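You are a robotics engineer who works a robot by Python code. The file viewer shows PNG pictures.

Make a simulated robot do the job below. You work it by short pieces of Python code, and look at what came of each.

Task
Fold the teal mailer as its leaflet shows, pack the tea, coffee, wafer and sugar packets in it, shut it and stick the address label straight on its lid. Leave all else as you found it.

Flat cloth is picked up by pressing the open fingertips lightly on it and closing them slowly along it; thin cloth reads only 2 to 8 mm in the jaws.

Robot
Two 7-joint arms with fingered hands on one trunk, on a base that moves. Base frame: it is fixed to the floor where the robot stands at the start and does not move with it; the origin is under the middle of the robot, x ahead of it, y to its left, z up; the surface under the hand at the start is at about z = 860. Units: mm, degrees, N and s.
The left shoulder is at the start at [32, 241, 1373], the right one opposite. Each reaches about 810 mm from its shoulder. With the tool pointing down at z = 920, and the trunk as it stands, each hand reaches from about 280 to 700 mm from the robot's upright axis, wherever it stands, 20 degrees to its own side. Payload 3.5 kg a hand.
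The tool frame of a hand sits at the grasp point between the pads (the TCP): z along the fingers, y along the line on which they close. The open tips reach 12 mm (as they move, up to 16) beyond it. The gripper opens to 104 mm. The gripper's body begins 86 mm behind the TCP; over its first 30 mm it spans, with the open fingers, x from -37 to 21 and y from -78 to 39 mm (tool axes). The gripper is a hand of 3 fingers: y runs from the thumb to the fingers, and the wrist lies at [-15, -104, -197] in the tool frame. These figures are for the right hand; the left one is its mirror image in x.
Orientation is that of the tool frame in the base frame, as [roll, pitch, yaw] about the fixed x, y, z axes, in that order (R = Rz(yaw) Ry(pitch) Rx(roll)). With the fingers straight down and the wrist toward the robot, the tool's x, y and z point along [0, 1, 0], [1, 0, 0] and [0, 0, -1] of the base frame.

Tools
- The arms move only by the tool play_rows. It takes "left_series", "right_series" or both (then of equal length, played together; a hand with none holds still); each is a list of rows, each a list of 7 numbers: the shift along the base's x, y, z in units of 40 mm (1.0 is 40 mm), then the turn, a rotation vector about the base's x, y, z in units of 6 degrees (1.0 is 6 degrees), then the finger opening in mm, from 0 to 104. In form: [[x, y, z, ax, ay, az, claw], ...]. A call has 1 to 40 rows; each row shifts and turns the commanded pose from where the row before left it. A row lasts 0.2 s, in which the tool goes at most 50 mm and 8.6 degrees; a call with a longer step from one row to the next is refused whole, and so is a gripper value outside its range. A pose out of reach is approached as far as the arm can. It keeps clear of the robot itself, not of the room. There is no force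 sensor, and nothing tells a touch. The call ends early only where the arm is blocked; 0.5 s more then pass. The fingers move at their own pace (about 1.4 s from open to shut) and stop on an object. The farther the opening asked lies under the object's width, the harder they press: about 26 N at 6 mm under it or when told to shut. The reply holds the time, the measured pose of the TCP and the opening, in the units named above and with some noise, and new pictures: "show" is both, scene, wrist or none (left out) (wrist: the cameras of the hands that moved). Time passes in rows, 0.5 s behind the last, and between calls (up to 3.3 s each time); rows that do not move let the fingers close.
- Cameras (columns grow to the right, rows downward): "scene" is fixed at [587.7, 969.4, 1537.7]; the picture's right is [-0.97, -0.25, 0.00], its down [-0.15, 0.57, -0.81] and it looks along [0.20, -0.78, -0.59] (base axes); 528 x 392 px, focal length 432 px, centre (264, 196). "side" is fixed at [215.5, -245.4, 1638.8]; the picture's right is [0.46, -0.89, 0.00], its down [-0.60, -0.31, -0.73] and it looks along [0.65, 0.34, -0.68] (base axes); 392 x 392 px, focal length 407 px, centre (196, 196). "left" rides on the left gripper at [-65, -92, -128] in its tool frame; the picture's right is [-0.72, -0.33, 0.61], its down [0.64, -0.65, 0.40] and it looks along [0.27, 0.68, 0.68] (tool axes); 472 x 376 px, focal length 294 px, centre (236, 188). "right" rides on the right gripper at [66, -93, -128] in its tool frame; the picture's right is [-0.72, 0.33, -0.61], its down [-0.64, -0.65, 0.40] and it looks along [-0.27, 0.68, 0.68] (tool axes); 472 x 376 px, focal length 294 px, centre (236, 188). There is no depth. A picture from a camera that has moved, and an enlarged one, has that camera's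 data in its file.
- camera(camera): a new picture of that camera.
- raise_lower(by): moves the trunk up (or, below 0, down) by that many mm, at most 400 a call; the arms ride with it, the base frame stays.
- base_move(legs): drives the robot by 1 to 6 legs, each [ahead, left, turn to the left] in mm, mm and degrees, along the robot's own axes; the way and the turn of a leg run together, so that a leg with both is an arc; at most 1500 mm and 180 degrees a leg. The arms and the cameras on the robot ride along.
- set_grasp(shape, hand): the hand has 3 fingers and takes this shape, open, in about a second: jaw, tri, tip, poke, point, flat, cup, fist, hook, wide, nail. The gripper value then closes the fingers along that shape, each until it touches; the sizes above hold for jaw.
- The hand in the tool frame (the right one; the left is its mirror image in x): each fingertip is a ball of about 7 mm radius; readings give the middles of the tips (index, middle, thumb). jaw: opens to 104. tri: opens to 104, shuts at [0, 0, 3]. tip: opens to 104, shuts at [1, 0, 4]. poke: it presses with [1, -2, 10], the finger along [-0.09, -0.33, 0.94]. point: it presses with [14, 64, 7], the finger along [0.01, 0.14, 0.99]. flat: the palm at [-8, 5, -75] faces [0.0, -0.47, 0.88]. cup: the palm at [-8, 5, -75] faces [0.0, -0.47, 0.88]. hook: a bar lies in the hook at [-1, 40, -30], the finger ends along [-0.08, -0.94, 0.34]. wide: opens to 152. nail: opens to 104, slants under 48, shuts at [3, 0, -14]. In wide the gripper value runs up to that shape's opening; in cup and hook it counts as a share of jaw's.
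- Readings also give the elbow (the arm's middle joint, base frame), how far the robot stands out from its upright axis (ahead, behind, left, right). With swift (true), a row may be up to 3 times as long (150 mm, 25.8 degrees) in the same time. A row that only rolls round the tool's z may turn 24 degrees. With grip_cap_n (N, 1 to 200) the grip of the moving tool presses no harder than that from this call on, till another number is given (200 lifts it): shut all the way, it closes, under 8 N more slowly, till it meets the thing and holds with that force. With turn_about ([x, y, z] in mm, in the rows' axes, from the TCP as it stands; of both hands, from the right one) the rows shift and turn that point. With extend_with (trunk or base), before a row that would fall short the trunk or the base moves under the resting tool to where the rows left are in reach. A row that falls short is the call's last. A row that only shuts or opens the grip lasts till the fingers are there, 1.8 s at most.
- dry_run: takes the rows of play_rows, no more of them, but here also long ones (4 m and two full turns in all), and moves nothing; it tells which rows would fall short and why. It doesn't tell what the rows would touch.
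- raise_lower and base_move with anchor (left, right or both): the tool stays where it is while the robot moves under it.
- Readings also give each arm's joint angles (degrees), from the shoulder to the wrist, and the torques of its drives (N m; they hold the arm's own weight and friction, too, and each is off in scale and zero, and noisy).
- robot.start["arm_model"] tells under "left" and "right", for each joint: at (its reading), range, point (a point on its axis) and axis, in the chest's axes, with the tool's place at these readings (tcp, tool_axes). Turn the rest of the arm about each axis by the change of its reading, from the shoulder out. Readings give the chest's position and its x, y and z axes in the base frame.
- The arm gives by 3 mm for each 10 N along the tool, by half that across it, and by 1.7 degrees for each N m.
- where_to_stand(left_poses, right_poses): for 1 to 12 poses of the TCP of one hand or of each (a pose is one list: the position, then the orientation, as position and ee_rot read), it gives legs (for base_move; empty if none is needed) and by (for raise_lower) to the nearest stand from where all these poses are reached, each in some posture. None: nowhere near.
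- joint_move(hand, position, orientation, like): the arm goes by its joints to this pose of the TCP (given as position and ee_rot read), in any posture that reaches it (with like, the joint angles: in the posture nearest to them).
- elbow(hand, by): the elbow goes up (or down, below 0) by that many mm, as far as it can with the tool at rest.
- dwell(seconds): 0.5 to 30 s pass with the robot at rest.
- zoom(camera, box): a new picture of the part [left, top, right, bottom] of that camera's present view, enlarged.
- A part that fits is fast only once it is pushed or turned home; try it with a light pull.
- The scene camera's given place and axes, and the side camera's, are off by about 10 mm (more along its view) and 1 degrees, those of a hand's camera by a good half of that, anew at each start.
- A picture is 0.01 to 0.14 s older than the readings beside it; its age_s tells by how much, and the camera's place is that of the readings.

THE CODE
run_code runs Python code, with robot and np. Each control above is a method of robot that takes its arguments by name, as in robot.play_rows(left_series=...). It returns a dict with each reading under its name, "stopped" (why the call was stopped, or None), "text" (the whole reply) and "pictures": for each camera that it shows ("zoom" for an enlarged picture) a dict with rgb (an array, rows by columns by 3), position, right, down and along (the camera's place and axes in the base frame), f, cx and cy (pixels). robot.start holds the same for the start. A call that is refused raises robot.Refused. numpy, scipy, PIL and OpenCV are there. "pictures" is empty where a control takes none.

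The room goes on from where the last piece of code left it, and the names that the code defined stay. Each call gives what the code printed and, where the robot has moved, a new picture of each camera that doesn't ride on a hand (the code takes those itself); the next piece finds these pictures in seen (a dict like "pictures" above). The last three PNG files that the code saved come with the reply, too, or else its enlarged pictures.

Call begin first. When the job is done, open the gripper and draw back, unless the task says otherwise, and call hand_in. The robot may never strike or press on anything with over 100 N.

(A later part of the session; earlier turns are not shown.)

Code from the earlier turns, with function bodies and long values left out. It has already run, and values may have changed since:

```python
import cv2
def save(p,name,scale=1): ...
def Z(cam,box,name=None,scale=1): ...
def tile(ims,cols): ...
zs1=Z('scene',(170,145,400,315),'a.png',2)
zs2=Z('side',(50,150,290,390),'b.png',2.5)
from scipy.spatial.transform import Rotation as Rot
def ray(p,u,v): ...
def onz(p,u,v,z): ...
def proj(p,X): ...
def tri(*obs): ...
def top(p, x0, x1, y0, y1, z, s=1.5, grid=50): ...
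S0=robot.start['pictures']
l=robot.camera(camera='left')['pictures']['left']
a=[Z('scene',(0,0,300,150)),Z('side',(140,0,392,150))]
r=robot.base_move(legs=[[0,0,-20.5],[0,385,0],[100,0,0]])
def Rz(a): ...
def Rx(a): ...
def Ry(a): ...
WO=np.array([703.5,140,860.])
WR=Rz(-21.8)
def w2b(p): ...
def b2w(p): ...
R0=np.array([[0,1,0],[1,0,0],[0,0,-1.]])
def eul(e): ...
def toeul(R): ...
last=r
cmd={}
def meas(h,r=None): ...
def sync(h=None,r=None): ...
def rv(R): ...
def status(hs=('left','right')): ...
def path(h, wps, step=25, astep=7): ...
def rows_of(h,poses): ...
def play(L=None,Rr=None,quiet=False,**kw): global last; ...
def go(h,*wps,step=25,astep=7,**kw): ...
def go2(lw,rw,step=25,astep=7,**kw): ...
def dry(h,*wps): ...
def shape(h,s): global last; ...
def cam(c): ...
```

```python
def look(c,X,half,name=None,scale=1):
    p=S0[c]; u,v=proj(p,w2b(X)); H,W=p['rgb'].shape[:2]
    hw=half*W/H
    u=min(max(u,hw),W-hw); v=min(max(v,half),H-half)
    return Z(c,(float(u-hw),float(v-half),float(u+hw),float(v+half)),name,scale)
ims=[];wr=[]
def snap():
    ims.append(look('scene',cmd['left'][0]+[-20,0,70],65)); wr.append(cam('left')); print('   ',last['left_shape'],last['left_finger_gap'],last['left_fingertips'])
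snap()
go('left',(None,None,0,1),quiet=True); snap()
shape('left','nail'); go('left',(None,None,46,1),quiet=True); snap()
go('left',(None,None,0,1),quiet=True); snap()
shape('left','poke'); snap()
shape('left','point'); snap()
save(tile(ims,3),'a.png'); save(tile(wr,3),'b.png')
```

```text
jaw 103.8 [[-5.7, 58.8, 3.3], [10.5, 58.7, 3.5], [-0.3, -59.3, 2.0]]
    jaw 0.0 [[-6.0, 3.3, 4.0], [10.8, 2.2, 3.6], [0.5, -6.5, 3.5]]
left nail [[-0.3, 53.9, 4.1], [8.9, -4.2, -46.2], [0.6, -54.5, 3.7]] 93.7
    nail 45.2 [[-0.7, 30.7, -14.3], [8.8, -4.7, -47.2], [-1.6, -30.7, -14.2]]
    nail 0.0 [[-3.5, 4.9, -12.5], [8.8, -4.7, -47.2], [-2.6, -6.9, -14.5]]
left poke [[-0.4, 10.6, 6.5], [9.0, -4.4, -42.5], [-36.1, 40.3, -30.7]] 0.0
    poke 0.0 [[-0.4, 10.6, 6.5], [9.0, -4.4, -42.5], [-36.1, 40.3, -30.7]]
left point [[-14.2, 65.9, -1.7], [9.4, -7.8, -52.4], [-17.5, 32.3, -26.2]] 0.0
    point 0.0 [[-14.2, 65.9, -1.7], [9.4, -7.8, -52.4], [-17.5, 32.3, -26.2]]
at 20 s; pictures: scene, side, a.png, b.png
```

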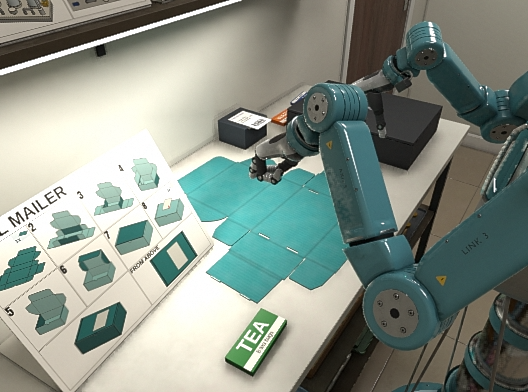

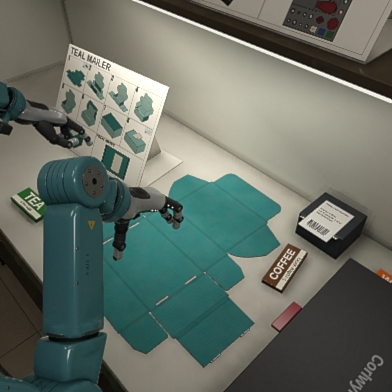

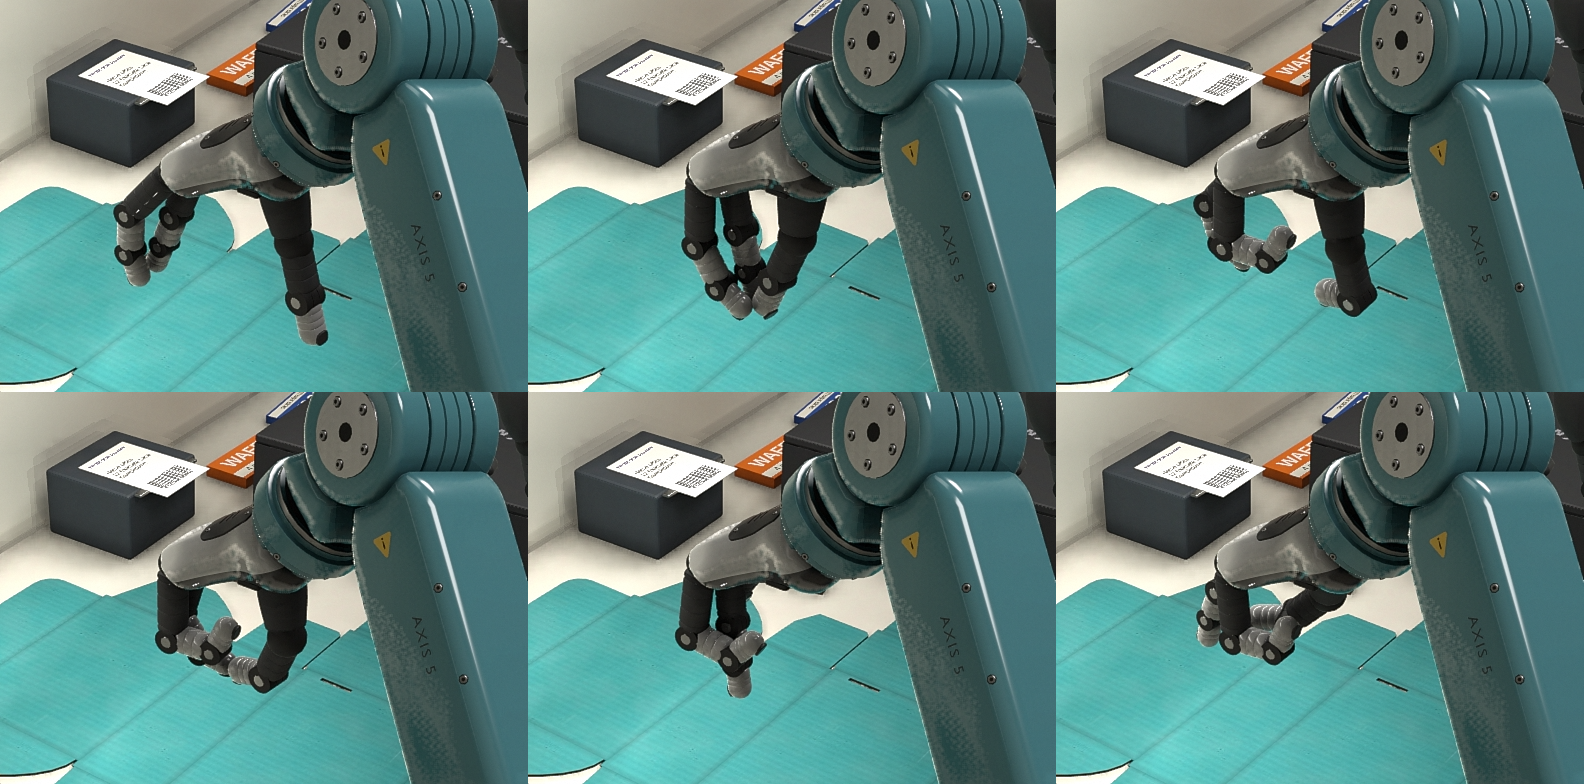

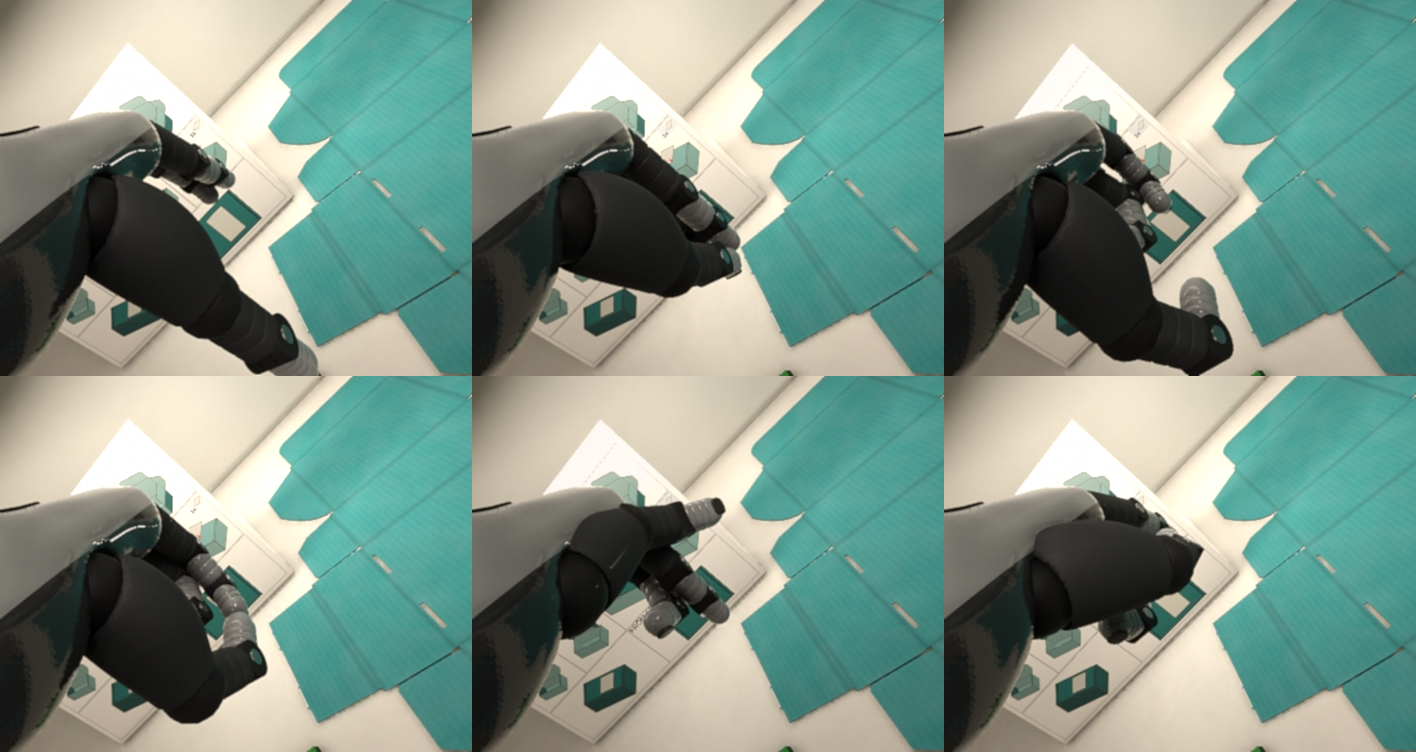

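```python
ims=[];wr=[]
shape('left','tip'); go('left',(None,None,30,1),quiet=True); snap()
shape('left','flat'); snap()
shape('left','hook'); snap()
shape('left','wide'); snap()
shape('left','tri'); go('left',(None,None,30,1),quiet=True);snap()
shape('left','jaw'); go('left',(None,None,30,1),quiet=True);snap()
save(tile(ims,3),'a.png')
shape('left','poke'); shape('right','poke'); cmd['left'][2]=0; cmd['right'][2]=0
cal=[]
def calshot(h):
    robot.dwell(seconds=0.5)
    rr=robot.camera(camera=h); p=rr['pictures'][h]; p['hand']=h
    p['tp']=np.array(rr.get(h+'_position',last[h+'_position'])); p['tR']=eul(rr.get(h+'_ee_rot',last[h+'_ee_rot']))
    cal.append(p); return rr
rr=calshot('left'); print(rr.keys())
calshot('right')
for (pl,al,pr,ar) in [([-100,160,170],-20,[-100,-160,170],20),([-40,130,110],0,[-40,-130,110],0),([0,190,150],-50,[0,-170,170],50),([-110,110,120],15,[-110,-110,120],-15)]:
    go2([(pl,Rz(al)@R0)],[(pr,Rz(ar)@R0)])
    calshot('left');calshot('right')
save(tile(cal,4),'b.png')
```

```text
left tip [[-1.6, 59.3, 2.5], [8.2, -5.2, -48.5], [-2.0, -52.4, 4.5]] 92.3
    tip 28.9 [[0.1, 19.3, 4.0], [9.6, -3.1, -47.1], [0.5, -21.2, 2.8]]
left flat [[-10.1, 91.4, -18.9], [10.5, 100.1, -13.1], [-46.3, 56.1, -46.9]] 95.9
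    flat 95.9 [[-10.1, 91.4, -18.9], [10.5, 100.1, -13.1], [-46.3, 56.1, -46.9]]
left hook [[-8.5, 34.1, -17.3], [11.0, 37.4, -10.2], [-48.0, 50.3, -42.9]] 40.0
    hook 40.0 [[-8.5, 34.1, -17.3], [11.0, 37.4, -10.2], [-48.0, 50.3, -42.9]]
left wide [[-5.7, 80.0, -13.2], [10.6, 79.3, -12.4], [-6.2, -76.0, -9.0]] 128.1
    wide 128.1 [[-5.7, 80.0, -13.2], [10.6, 79.3, -12.4], [-6.2, -76.0, -9.0]]
left tri [[-8.8, 59.4, 1.7], [8.6, 60.7, 2.9], [-0.3, -61.2, 1.3]] 104.0
    tri 29.0 [[-7.9, 18.2, 3.9], [9.0, 18.0, 1.4], [-1.1, -15.0, 1.7]]
left jaw [[-5.7, 57.6, 3.2], [10.3, 58.1, 3.5], [-0.1, -59.1, 1.7]] 100.9
    jaw 31.1 [[-5.8, 20.6, 3.9], [11.0, 21.6, 4.6], [-0.3, -23.7, 2.5]]
left poke [[0.4, 7.4, 5.0], [9.3, -3.6, -43.9], [-10.7, 1.2, -39.3]] 0.2
right poke [[2.4, 5.3, 4.9], [-9.0, -2.9, -44.7], [9.7, 1.5, -39.1]] 0.0
dict_keys(['stopped', 'text', 'taken', 'pictures'])
left p [-101.9  159.9  168.2] err [-1.9 -0.1 -1.8] rerr [ 0.1 -0.3 -0.1] gap 0.2 J [ 13.  23. -24. 124.  20. -86.  14.]
right p [-101.3 -160.1  169.8] err [-1.3 -0.1 -0.2] rerr [ 0.1 -0.1  0.1] gap 0.0 J [ 13.  29. -26. 126.  22. -84.  21.]
left p [-40.5 130.1 111.2] err [-0.5  0.1  1.2] rerr [ 0.4 -0.1 -0.1] gap 0.2 J [ 19.  12. -31. 103.  -0. -80.  32.]
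right p [ -41.9 -131.8  107.4] err [-1.9 -1.8 -2.6] rerr [-0.3  0.1 -0. ] gap 0.0 J [ 17.  14. -31. 105.  -1. -80.  35.]
left p [ -0.6 192.1 151.3] err [-0.6  2.1  1.3] rerr [-0.  -0.1 -0.2] gap 0.2 J [ 35.  29. -30.  87.  56. -71. -27.]
right p [   0.3 -168.9  169.8] err [ 0.3  1.1 -0.2] rerr [ 0.2 -0.1  0.3] gap 0.0 J [ 35.  30. -29.  93.  54. -73. -21.]
left p [-110.   110.1  121.1] err [0.  0.1 1.1] rerr [-0.2 -0.4 -0.1] gap 0.2 J [ 13.  12. -41. 116. -14. -94.  53.]
right p [-111.6 -109.2  121.2] err [-1.6  0.8  1.2] rerr [ 0.1 -0.5  0.1] gap 0.0 J [ 11.  12. -40. 117. -16. -95.  54.]
at 47 s; pictures: scene, side, a.png, b.png
```

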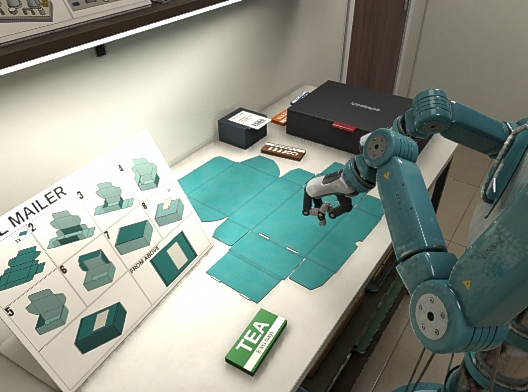

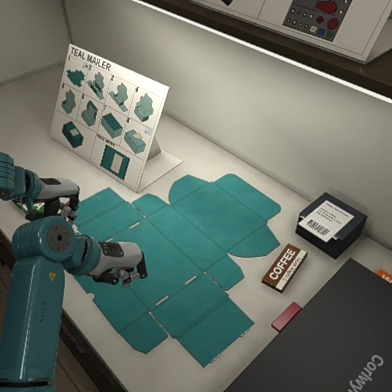

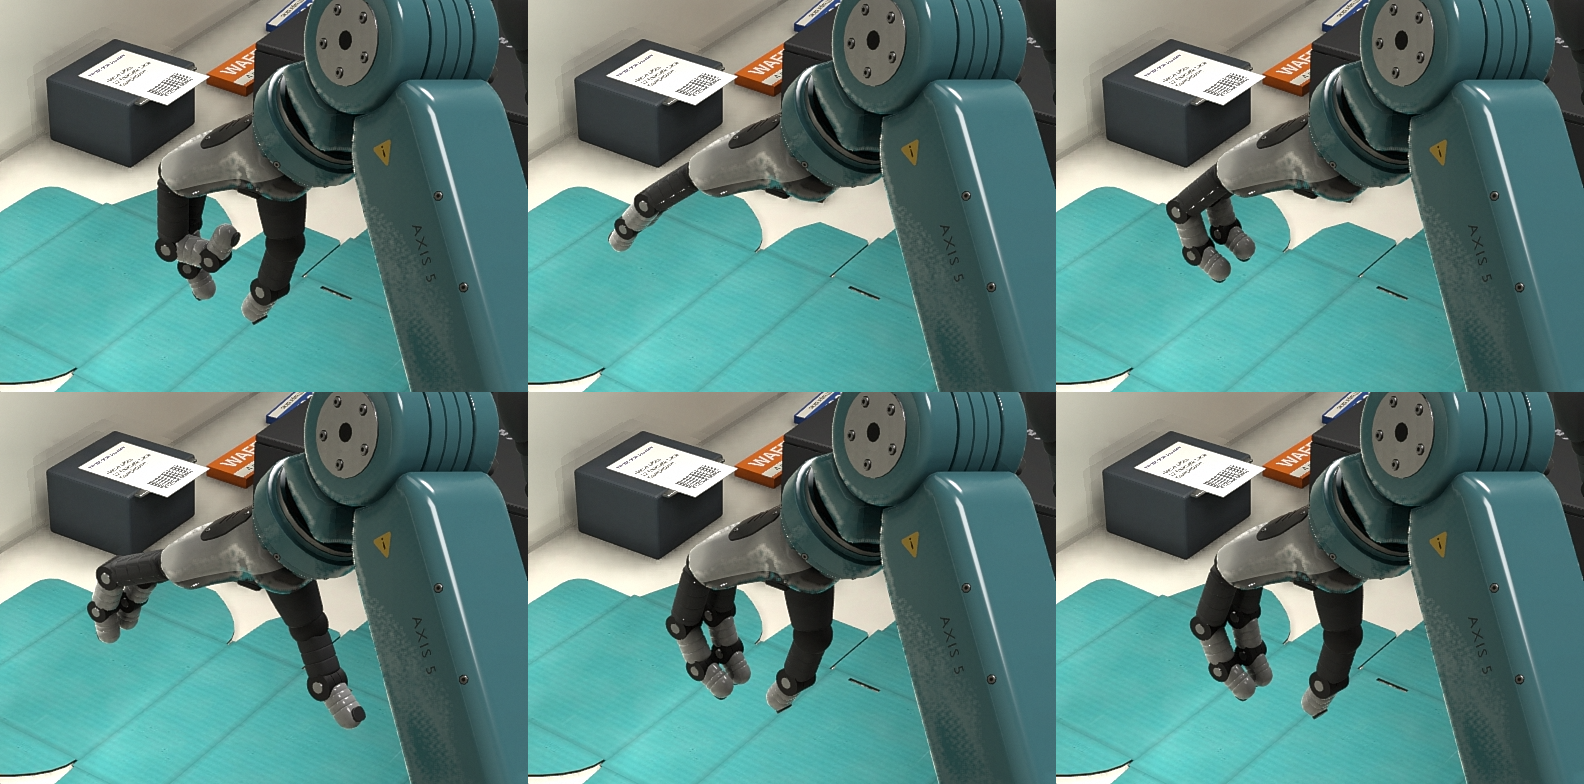

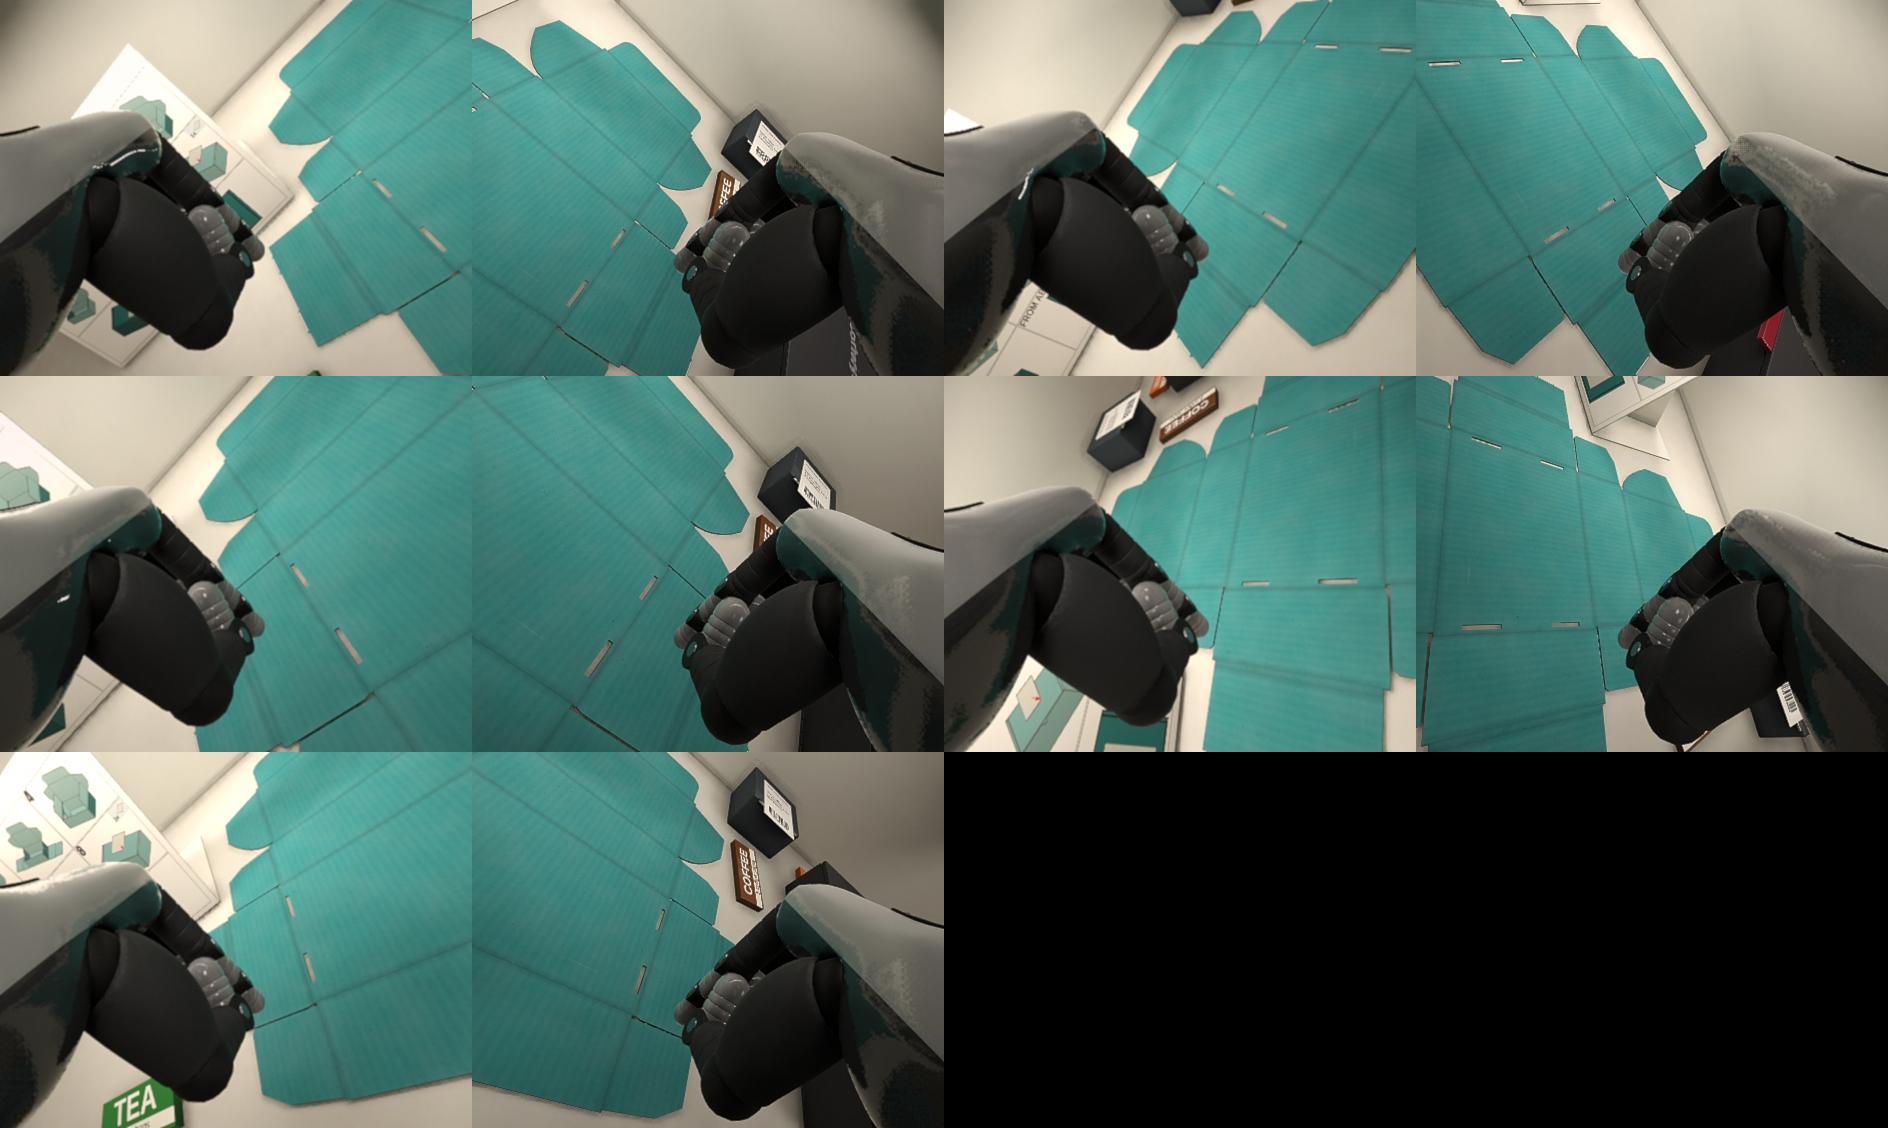

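```python
def W(p):
    q=dict(p); q['position']=b2w(p['position'])
    for k in ('right','down','along'): q[k]=np.array(p[k])@WR
    return q
save(top(W(zs1),-200,420,-320,320,2,1.8,20),'a.png')
save(tile([top(W(c),-200,420,-320,320,2,0.9,50) for c in (cal[2],cal[3],cal[6],cal[7])],2),'b.png')
for h in ('left','right'):
  for c in cal:
    if c['hand']==h: print(h,(c['position']-c['tp'])@c['tR'], (c['along']@c['tR']*1000))
```

```text
left [ -64.   -92.9 -128.2] [267.6 683.  679.7]
left [ -64.6  -93.  -128.4] [271.6 681.9 679. ]
left [ -64.5  -92.9 -127. ] [266.7 684.5 678.5]
left [ -65.8  -91.9 -126.6] [269.6 682.6 679.3]
left [ -64.8  -92.5 -127.9] [270.6 680.7 680.7]
right [  64.7  -93.7 -127.8] [-268.6  683.   679.3]
right [  66.2  -93.1 -127.2] [-270.1  680.7  681. ]
right [  66.1  -92.3 -126.8] [-266.2  686.7  676.5]
right [  67.   -92.2 -127.8] [-270.7  681.2  680.1]
right [  66.3  -94.  -125.7] [-268.   683.2  679.3]
at 47 s; pictures: a.png, b.png
```

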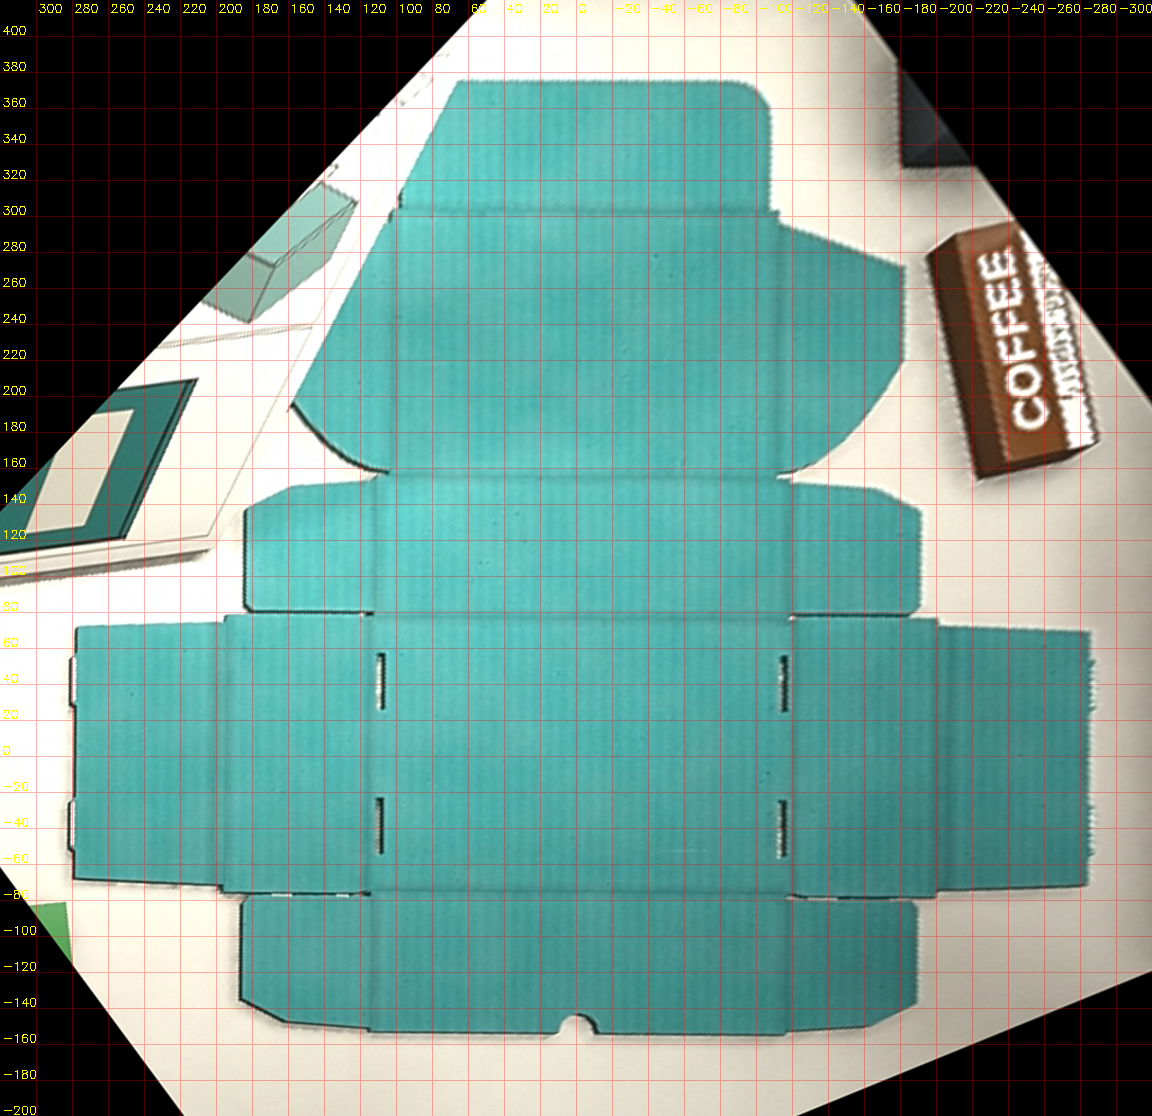

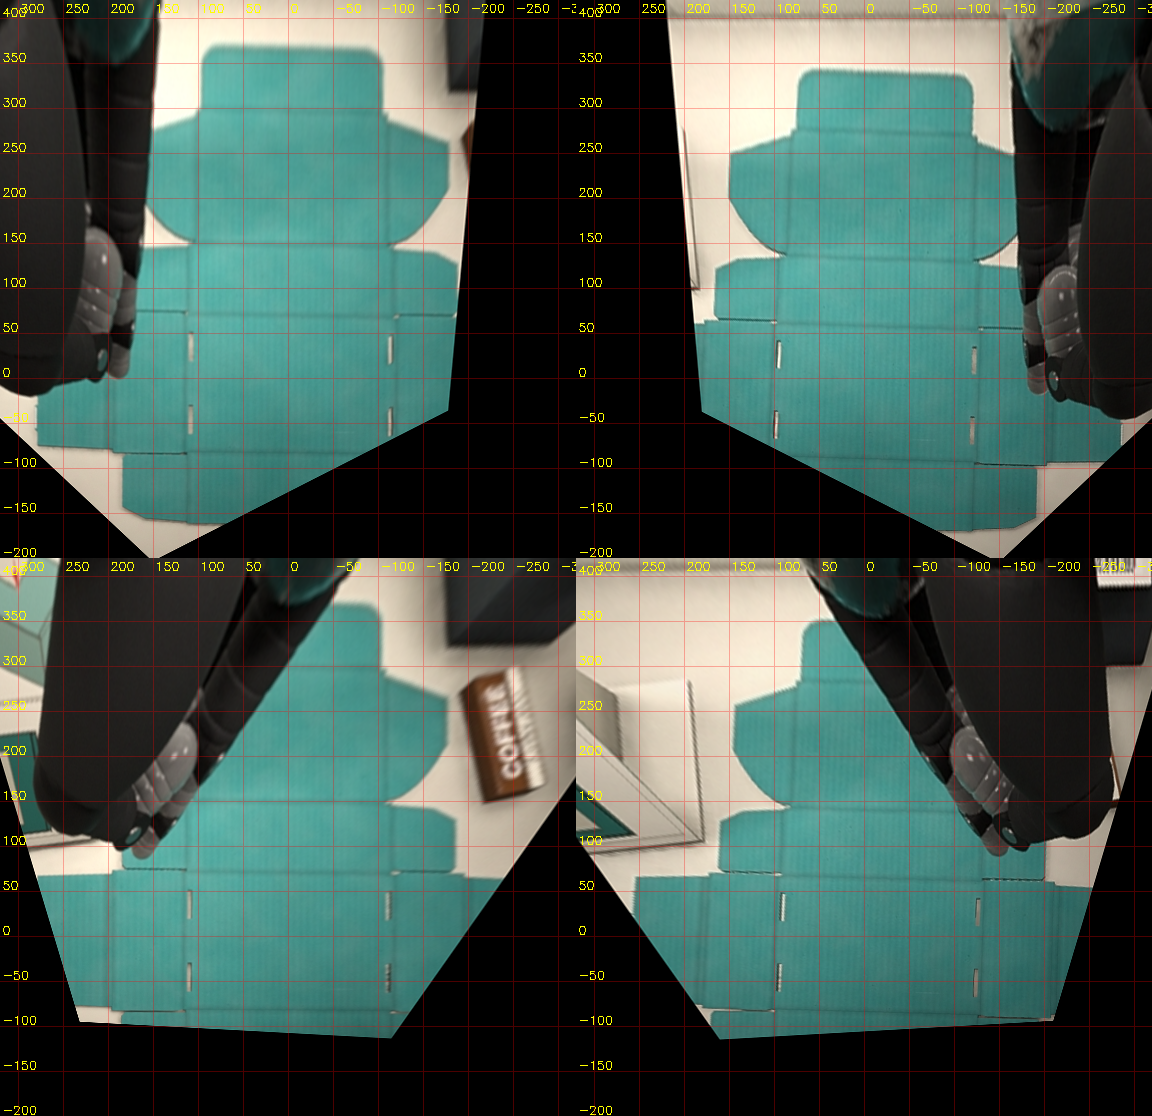

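```python
from scipy.optimize import least_squares
from scipy.spatial import cKDTree
half=[(-154,11),(-154,115),(-152,116),(-149,165),(-136,188),(-83,188),(-79,184),(-78,198),(-75,199),(-70.5,281),(70.5,281),(75,199),(78,198),(79,184),(83,188),(136,188),(149,165),(153,116),(156,110),(158,120),(164,133),(178,151),(200,168),(222,179),(272,179),(296,108),(303,107),(303,103),(355,103),(365,100),(372,93),(375,83)]
poly=np.array(half+[(u,-v) for u,v in half[::-1]]+[(-146,-8),(-143,0),(-146,8)],float)
def dens(poly,closed=True,d=0.5):
    o=[];n=[]
    P=list(poly)+([poly[0]] if closed else [])
    for a,b in zip(P[:-1],P[1:]):
        L=np.linalg.norm(b-a);k=max(2,int(L/d)); t=np.linspace(0,1,k,endpoint=False)[:,None]; o.append(a+(b-a)*t); n.append(np.tile([(b-a)[1]/L,-(b-a)[0]/L],(k,1)))
    return np.vstack(o),np.vstack(n)
mp,mn=dens(poly)
for su in (1,-1):
    for sv in (1,-1):
        a,b=dens(np.array([(su*25,sv*110),(su*55.5,sv*110),(su*55.5,sv*114),(su*25,sv*114)],float)); mp=np.vstack([mp,a]); mn=np.vstack([mn,b])
kd=cKDTree(mp)
def edgepts(p,up=3):
    im=cv2.resize(p['rgb'],None,fx=up,fy=up,interpolation=cv2.INTER_CUBIC).astype(np.float32)
    R,G,B=im[...,0],im[...,1],im[...,2]
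    t=(G+B)/2-R
    tl=cv2.dilate(t,np.ones((5*up,5*up)))
    m=((t>0.45*tl)&(t>12)&(tl>30)).astype(np.uint8)
    br=cv2.dilate(((R>95)&(t<5)).astype(np.uint8),np.ones((5*up,5*up)))
    cs,_=cv2.findContours(m,cv2.RETR_LIST,cv2.CHAIN_APPROX_NONE)
    P=np.vstack([c[:,0,:] for c in cs if len(c)>30])
    P=P[(br[P[:,1],P[:,0]]>0)&(P[:,0]>4)&(P[:,1]>4)&(P[:,0]<m.shape[1]-5)&(P[:,1]<m.shape[0]-5)]
    return (P[::6]+0.5)/up
CC={k:np.zeros(6) for k in ('left','right','scene','side')}
def corr(p,c):
    M=np.array([p['right'],p['down'],p['along']],float).T
    U,_,Vt=np.linalg.svd(M);M=U@Vt
    q=dict(p); q['position']=np.array(p['position'])+M@c[:3]
    M2=M@Rot.from_rotvec(c[3:],degrees=True).as_matrix()
    q['right'],q['down'],q['along']=M2.T; return q
def bp(p,uv,z):
    d=p['along']+np.outer((uv[:,0]-p['cx'])/p['f'],p['right'])+np.outer((uv[:,1]-p['cy'])/p['f'],p['down'])
    return p['position']+d*((z-p['position'][2])/d[:,2])[:,None]
obs=[(c['hand'],W(c),edgepts(c)) for c in cal]+[('scene',W(zs1),edgepts(zs1)),('side',W(zs2),edgepts(zs2))]
keys=list(CC)
def res(x,ret=False):
    out=[]
    for i,(k,p,uv) in enumerate(obs):
        j=keys.index(k); q=corr(p,x[6*j:6*j+6])
        if i<10: q=corr(q,x[30+6*i:36+6*i])
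        X=bp(q,uv,x[24]); dist=np.linalg.norm(X-q['position'],axis=1)
        Y=((X-[x[25],x[26],0])@Rz(x[27]))[:,:2]/[1+x[28]/100,1+x[29]/100]
        d,ii=kd.query(Y); s=np.sign(((Y-mp[ii])*mn[ii]).sum(1))
        out.append(d*s*(1 if ret else 400/np.maximum(dist,300)))
    if ret: return out
    return np.concatenate(out)
sig=np.array([4,4,4,.8,.8,.8]*2+[10,10,15,1,1,1]*2+[5,20,20,3,2,2]+[.5,.5,.5,.12,.12,.12]*10)
x=np.zeros(90); x[24]=2; x[25]=-5; x0=x.copy()
for fs in (15,6,2.5,1.2):
    def f(x):
        r=res(x); r=np.sign(r)*fs*np.sqrt(np.log1p((r/fs)**2))
        return np.concatenate([r/(fs*3),(x-x0)/sig])
    x=least_squares(f,x,x_scale=sig,max_nfev=12,diff_step=None).x
    print(fs,[round(float(np.median(np.abs(r))),2) for r in res(x,True)],x[24:30])
print(x[:24].reshape(4,6).round(2))
```

```text
15 [2.43, 1.28, 1.11, 1.3, 0.96, 1.52, 2.04, 1.46, 1.64, 1.18, 4.11, 4.7] [-2.6 -2.9 -5.2 -1.1  1.8  0.6]
6 [1.61, 0.95, 0.88, 0.94, 0.88, 1.05, 1.33, 1.29, 1.1, 0.59, 1.77, 2.03] [-2.3 -1.5 -5.1 -0.8  1.8  0.3]
2.5 [1.27, 0.91, 0.69, 0.74, 0.89, 0.76, 1.27, 1.12, 1.09, 0.4, 1.16, 1.34] [-2.2 -1.1 -5.  -0.7  1.6  0.2]
1.2 [1.25, 0.88, 0.64, 0.6, 0.89, 0.62, 1.27, 1.04, 1.12, 0.3, 0.98, 1.33] [-2.3 -1.1 -5.2 -0.8  1.6  0.1]
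[[-2.   2.3  2.9  0.6  0.  -0.2]
 [ 3.2 -4.3 -0.1  0.7  0.7 -0.8]
 [ 7.4 -2.2 -9.6 -0.2 -0.2  0.4]
 [-2.3  2.8  0.1 -0.4  0.4  0.7]]
at 47 s; pictures: none, as the robot has not moved
```

```python
def Ys(x):
    out=[]
    for i,(k,p,uv) in enumerate(obs):
        j=keys.index(k); q=corr(p,x[6*j:6*j+6])
        if i<10: q=corr(q,x[30+6*i:36+6*i])
        X=bp(q,uv,x[24]); dist=np.linalg.norm(X-q['position'],axis=1)
        out.append(np.c_[((X-[x[25],x[26],0])@Rz(x[27]))[:,:2]/[1+x[28]/100,1+x[29]/100],dist])
    return np.vstack(out)
def icp(x,fss,sig,x0):
  for fs in fss:
    Y=Ys(x); d,ii=kd.query(Y[:,:2]); w=1/np.sqrt(1+(d/fs)**2)**1.5*400/np.maximum(Y[:,2],300)
    f=lambda x: np.concatenate([((Ys(x)[:,:2]-mp[ii])*mn[ii]).sum(1)*w/3,(x-x0)/sig])
    r0=f(x); J=np.stack([(f(x+np.eye(len(x))[k]*1e-3)-r0)/1e-3 for k in range(len(x))],1)
    x=x-np.linalg.lstsq(J,r0,rcond=None)[0]
  cov=np.linalg.inv(J.T@J)
  print([round(float(np.median(np.abs(r))),2) for r in res(x,True)],x[24:30].round(2),np.sqrt(np.diag(cov))[24:30].round(2))
  return x
x=icp(x,[5]*6+[2]*6+[1.2]*6,sig,x0)
print(x[:24].reshape(4,6).round(2)); print(x[30:].reshape(-1,6).round(2))
for j,k in enumerate(keys): CC[k]=x[6*j:6*j+6].copy()
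im=np.full((1150,1150,3),255,np.uint8)
Y=Ys(x)
for u,v in mp: im[int((400-u)*1.9),int((300-v)*1.9)]=(255,0,0)
for u,v,_ in Y:
    if abs(v)<299 and -200<u<399: im[int((400-u)*1.9),int((300-v)*1.9)]=(0,0,0)
save(im,'a.png')
```

```text
[1.23, 0.86, 0.65, 0.58, 0.81, 0.55, 1.15, 1.03, 1.05, 0.26, 0.97, 1.25] [-1.8 -1.6 -5.1 -0.7  1.  -0.3] [2.6 0.7 0.6 0.2 0.4 0.4]
[[-2.4  0.9  3.   0.4  0.1 -0.1]
 [ 3.2 -4.9  0.7  0.7  0.7 -0.8]
 [ 5.8 -1.1 -5.  -0.1 -0.1  0.4]
 [-0.6  3.6  4.  -0.4  0.3  0.8]]
[[-0.2  0.2 -0.1 -0.  -0.1 -0. ]
 [-0.1  0.1 -0.1 -0.  -0.1 -0. ]
 [ 0.2 -0.   0.3  0.   0.1 -0.1]
 [-0.  -0.2 -0.1  0.1  0.   0.1]
 [ 0.1 -0.   0.  -0.   0.  -0. ]
 [ 0.   0.3  0.1 -0.1  0.  -0. ]
 [-0.2 -0.1 -0.2  0.  -0.   0.1]
 [ 0.1 -0.1  0.   0.  -0.  -0.1]
 [ 0.  -0.  -0.   0.  -0.  -0. ]
 [ 0.2 -0.2  0.1  0.   0.1 -0. ]]
at 47 s; pictures: a.png
```

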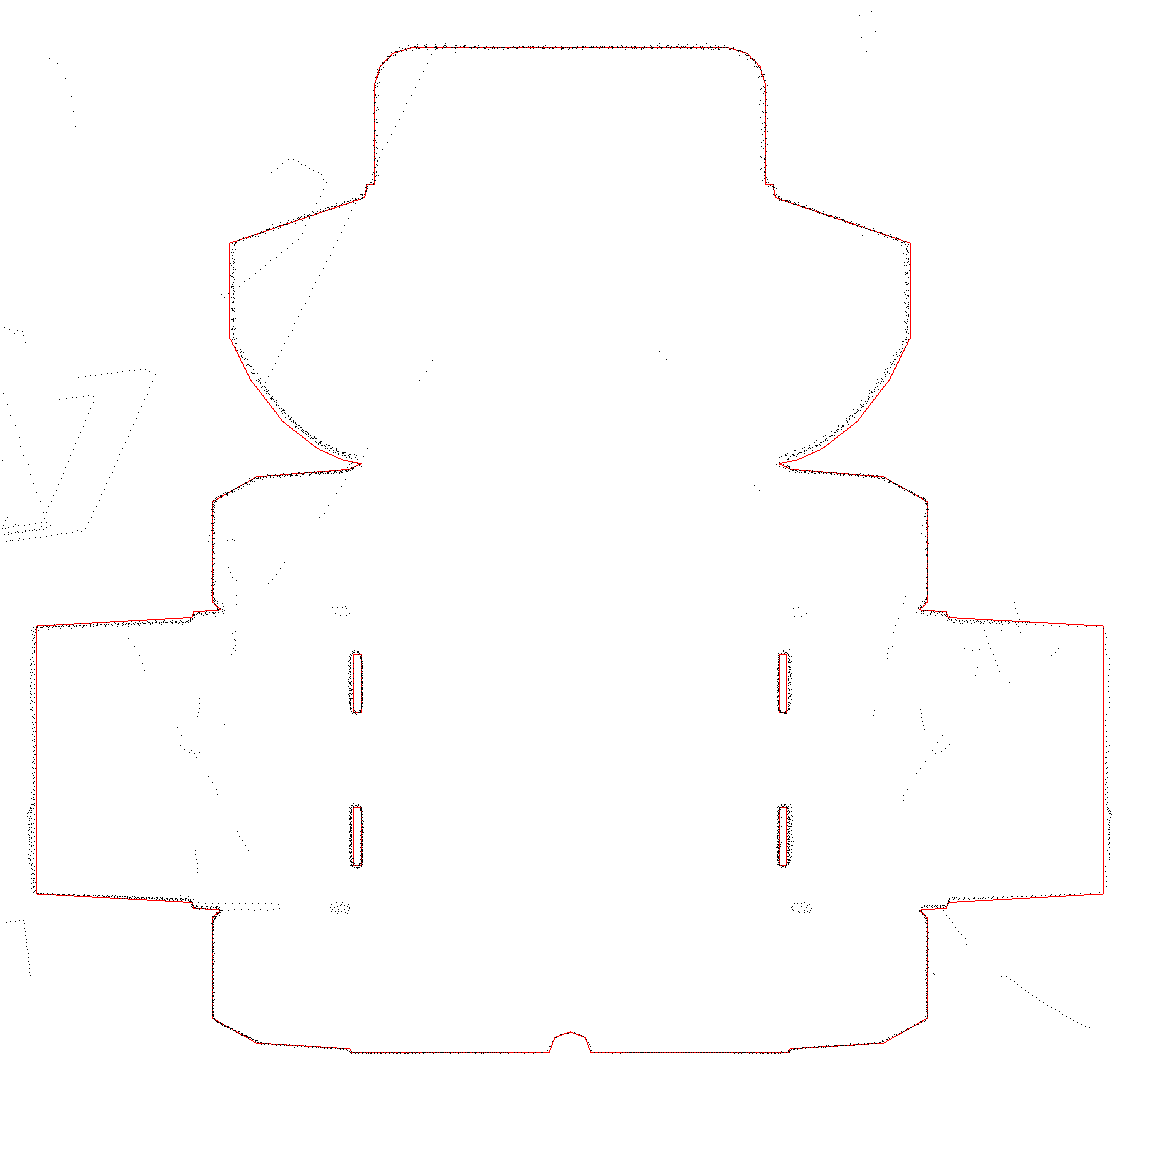

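```python
def cam(c): 
    p=W(corr(robot.camera(camera=c)['pictures'][c],CC[c])); p['name']=c; return p
def Z(c,box,name=None,scale=1):
    z=W(corr(robot.zoom(camera=c,box=[float(b) for b in box])['pictures']['zoom'],CC[c])); z['name']=c
    if name: save(z,name,scale)
    return z
SF={c:W(corr(S0[c],CC[c])) for c in ('scene','side')}
def look(c,X,half,name=None,scale=1):
    p=SF[c] if c in SF else cam(c); u,v=proj(p,X); H,Wd=p['rgb'].shape[:2]
    hw=half*Wd/H
    u=min(max(u,hw),Wd-hw); v=min(max(v,half),H-half)
    return Z(c,(u-hw,v-half,u+hw,v+half),name,scale)
def tips(h):
    p,R=meas(h); return p+np.array(last[h+'_fingertips'])@R.T
go2([([-130,240,110],R0),([-130,240,25],R0)],[([-130,-230,110],R0),([-130,-230,25],R0)])
for z in (20,17,15,13,11,9,7,5):
    go2([([-130,240,z],R0)],[([-130,-230,z],R0)],quiet=True)
    print(z,[ (round(meas(h)[0][2],1),tips(h)[0],last[h+'_fingertips'][0],last[h+'_joint torques'][0],last[h+'_joint torques'][3]) for h in ('left','right')])
a=[look('left',tips('left')[0],50),look('right',tips('right')[0],50)]
save(tile(a,2),'a.png')
go2([([-130,240,40],R0)],[([-130,-230,40],R0)])
```

```text
left p [-129.8  239.4   26.8] err [ 0.2 -0.6  1.8] rerr [-0.2 -0.2  0.1] gap 0.2 J [ -1.  34. -29. 110.   5. -59.  40.]
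right p [-132.2 -227.8   25.5] err [-2.2  2.2  0.5] rerr [-0.  -0.1 -0.1] gap 0.0 J [ -3.  34. -29. 112.   2. -60.  44.]
20 [(np.float64(21.3), array([-129.9,  238.5,   18.8]), [-1.2, 0.4, 2.5], 3.78, 4.22), (np.float64(20.3), array([-130.8, -226.8,   17.8]), [1.4, -0.4, 2.5], 5.18, 5.36)]
17 [(np.float64(18.4), array([-130.5,  239.3,   15.9]), [-1.2, 0.4, 2.5], 4.13, 4.47), (np.float64(17.9), array([-131.2, -225.5,   15.4]), [1.4, -0.4, 2.5], 5.28, 5.51)]
15 [(np.float64(15.8), array([-130.4,  238.1,   13.3]), [-1.2, 0.4, 2.5], 4.15, 4.53), (np.float64(15.1), array([-131.3, -227.1,   12.6]), [1.4, -0.4, 2.5], 6.23, 5.66)]
13 [(np.float64(13.4), array([-132.2,  239. ,   10.9]), [-1.2, 0.4, 2.5], 3.86, 4.28), (np.float64(15.3), array([-131.1, -228.5,   12.8]), [1.4, -0.4, 2.5], 6.2, 5.34)]
11 [(np.float64(10.3), array([-131.5,  238.3,    7.8]), [-1.2, 0.4, 2.5], 4.59, 4.43), (np.float64(12.3), array([-130.9, -227.9,    9.8]), [1.4, -0.4, 2.5], 5.48, 5.66)]
9 [(np.float64(9.9), array([-131.2,  238.4,    7.4]), [-1.2, 0.4, 2.5], 4.01, 3.62), (np.float64(11.4), array([-131.5, -227.8,    8.9]), [1.4, -0.4, 2.5], 4.94, 5.7)]
7 [(np.float64(10.3), array([-132.2,  238.4,    7.3]), [-1.9, -0.7, 3.0], 1.93, 2.71), (np.float64(12.7), array([-131. , -228.3,    9.6]), [2.0, -1.2, 3.1], 3.02, 3.89)]
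5 [(np.float64(7.8), array([-131. ,  238.5,    6.1]), [-2.9, -1.7, 1.7], 0.73, 1.71), (np.float64(12.5), array([-130.6, -228.2,    9.4]), [2.0, -1.2, 3.1], 2.07, 2.65)]
left p [-132.7  240.1   41. ] err [-2.7  0.1  1. ] rerr [-0.1 -0.2  0. ] gap 0.2 J [ -1.  36. -29. 113.   6. -61.  41.]
right p [-130.9 -230.9   40.3] err [-0.9 -0.9  0.3] rerr [-0.  -0.1 -0.1] gap 0.0 J [ -3.  36. -29. 114.   3. -63.  44.]
at 55 s; pictures: scene, side, a.png
```

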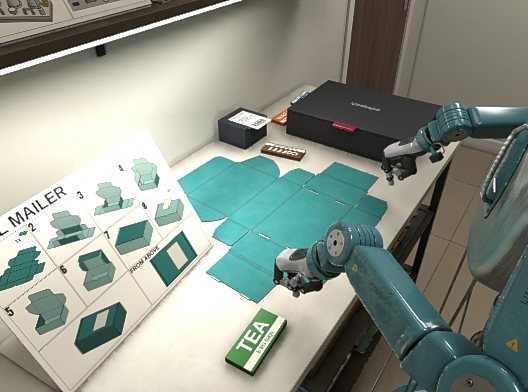

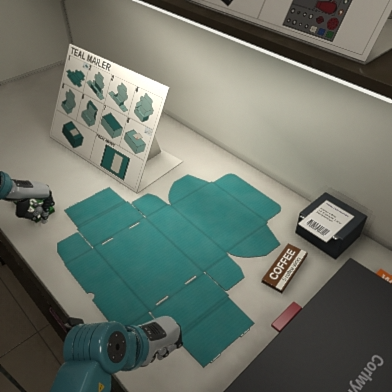

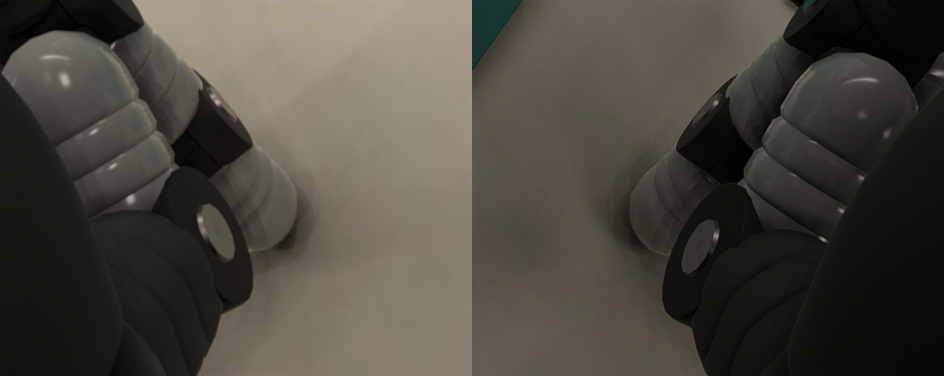

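```python
sig2=sig.copy(); sig2[24]=0.5; x0b=x0.copy(); x0b[24]=2.2
x=icp(x,[2]*4+[1.2]*5,sig2,x0b)
print(x[:24].reshape(4,6).round(2))
for j,k in enumerate(keys): CC[k]=x[6*j:6*j+6].copy()
SF={c:W(corr(S0[c],CC[c])) for c in ('scene','side')}
BP=x[25:28].copy(); print('blank pose',BP)
go2([([-190,170,60],Rz(-20)@R0)],[([-190,-170,60],Rz(20)@R0)])
l=cam('left'); r_=cam('right')
a=[l,r_,look('left',[-155,105,0],35),look('right',[-155,-115,0],35)]
save(tile(a,2),'a.png')
a=[look('scene',[0,285,0],33),look('scene',[-110,185,0],33),look('scene',[0,-285,0],33),look('side',[370,0,0],33)]
save(tile(a,2),'b.png')
```

```text
[1.27, 0.87, 0.66, 0.61, 0.81, 0.55, 1.2, 1.04, 1.06, 0.27, 1.0, 1.25] [ 2.1 -1.6 -5.1 -0.8  0.8 -0.5] [0.5 0.7 0.6 0.2 0.4 0.4]
[[-4.3 -0.5  1.4  0.4  0.1 -0.1]
 [ 5.1 -6.4 -1.   0.7  0.7 -0.8]
 [ 6.1 -3.  -3.9 -0.1 -0.1  0.4]
 [-0.7  2.3  4.  -0.3  0.2  0.8]]
blank pose [-1.6 -5.1 -0.7]
left p [-189.6  171.2   59.3] err [ 0.4  1.2 -0.7] rerr [-0.2 -0.2  0.1] gap 0.2 J [ -3.  39. -37. 124.   8. -60.  31.]
right p [-191.3 -170.1   58.2] err [-1.3 -0.1 -1.8] rerr [ 0.3 -0.1 -0. ] gap 0.0 J [ -5.  40. -37. 125.   6. -60.  34.]
at 57 s; pictures: scene, side, a.png, b.png
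```

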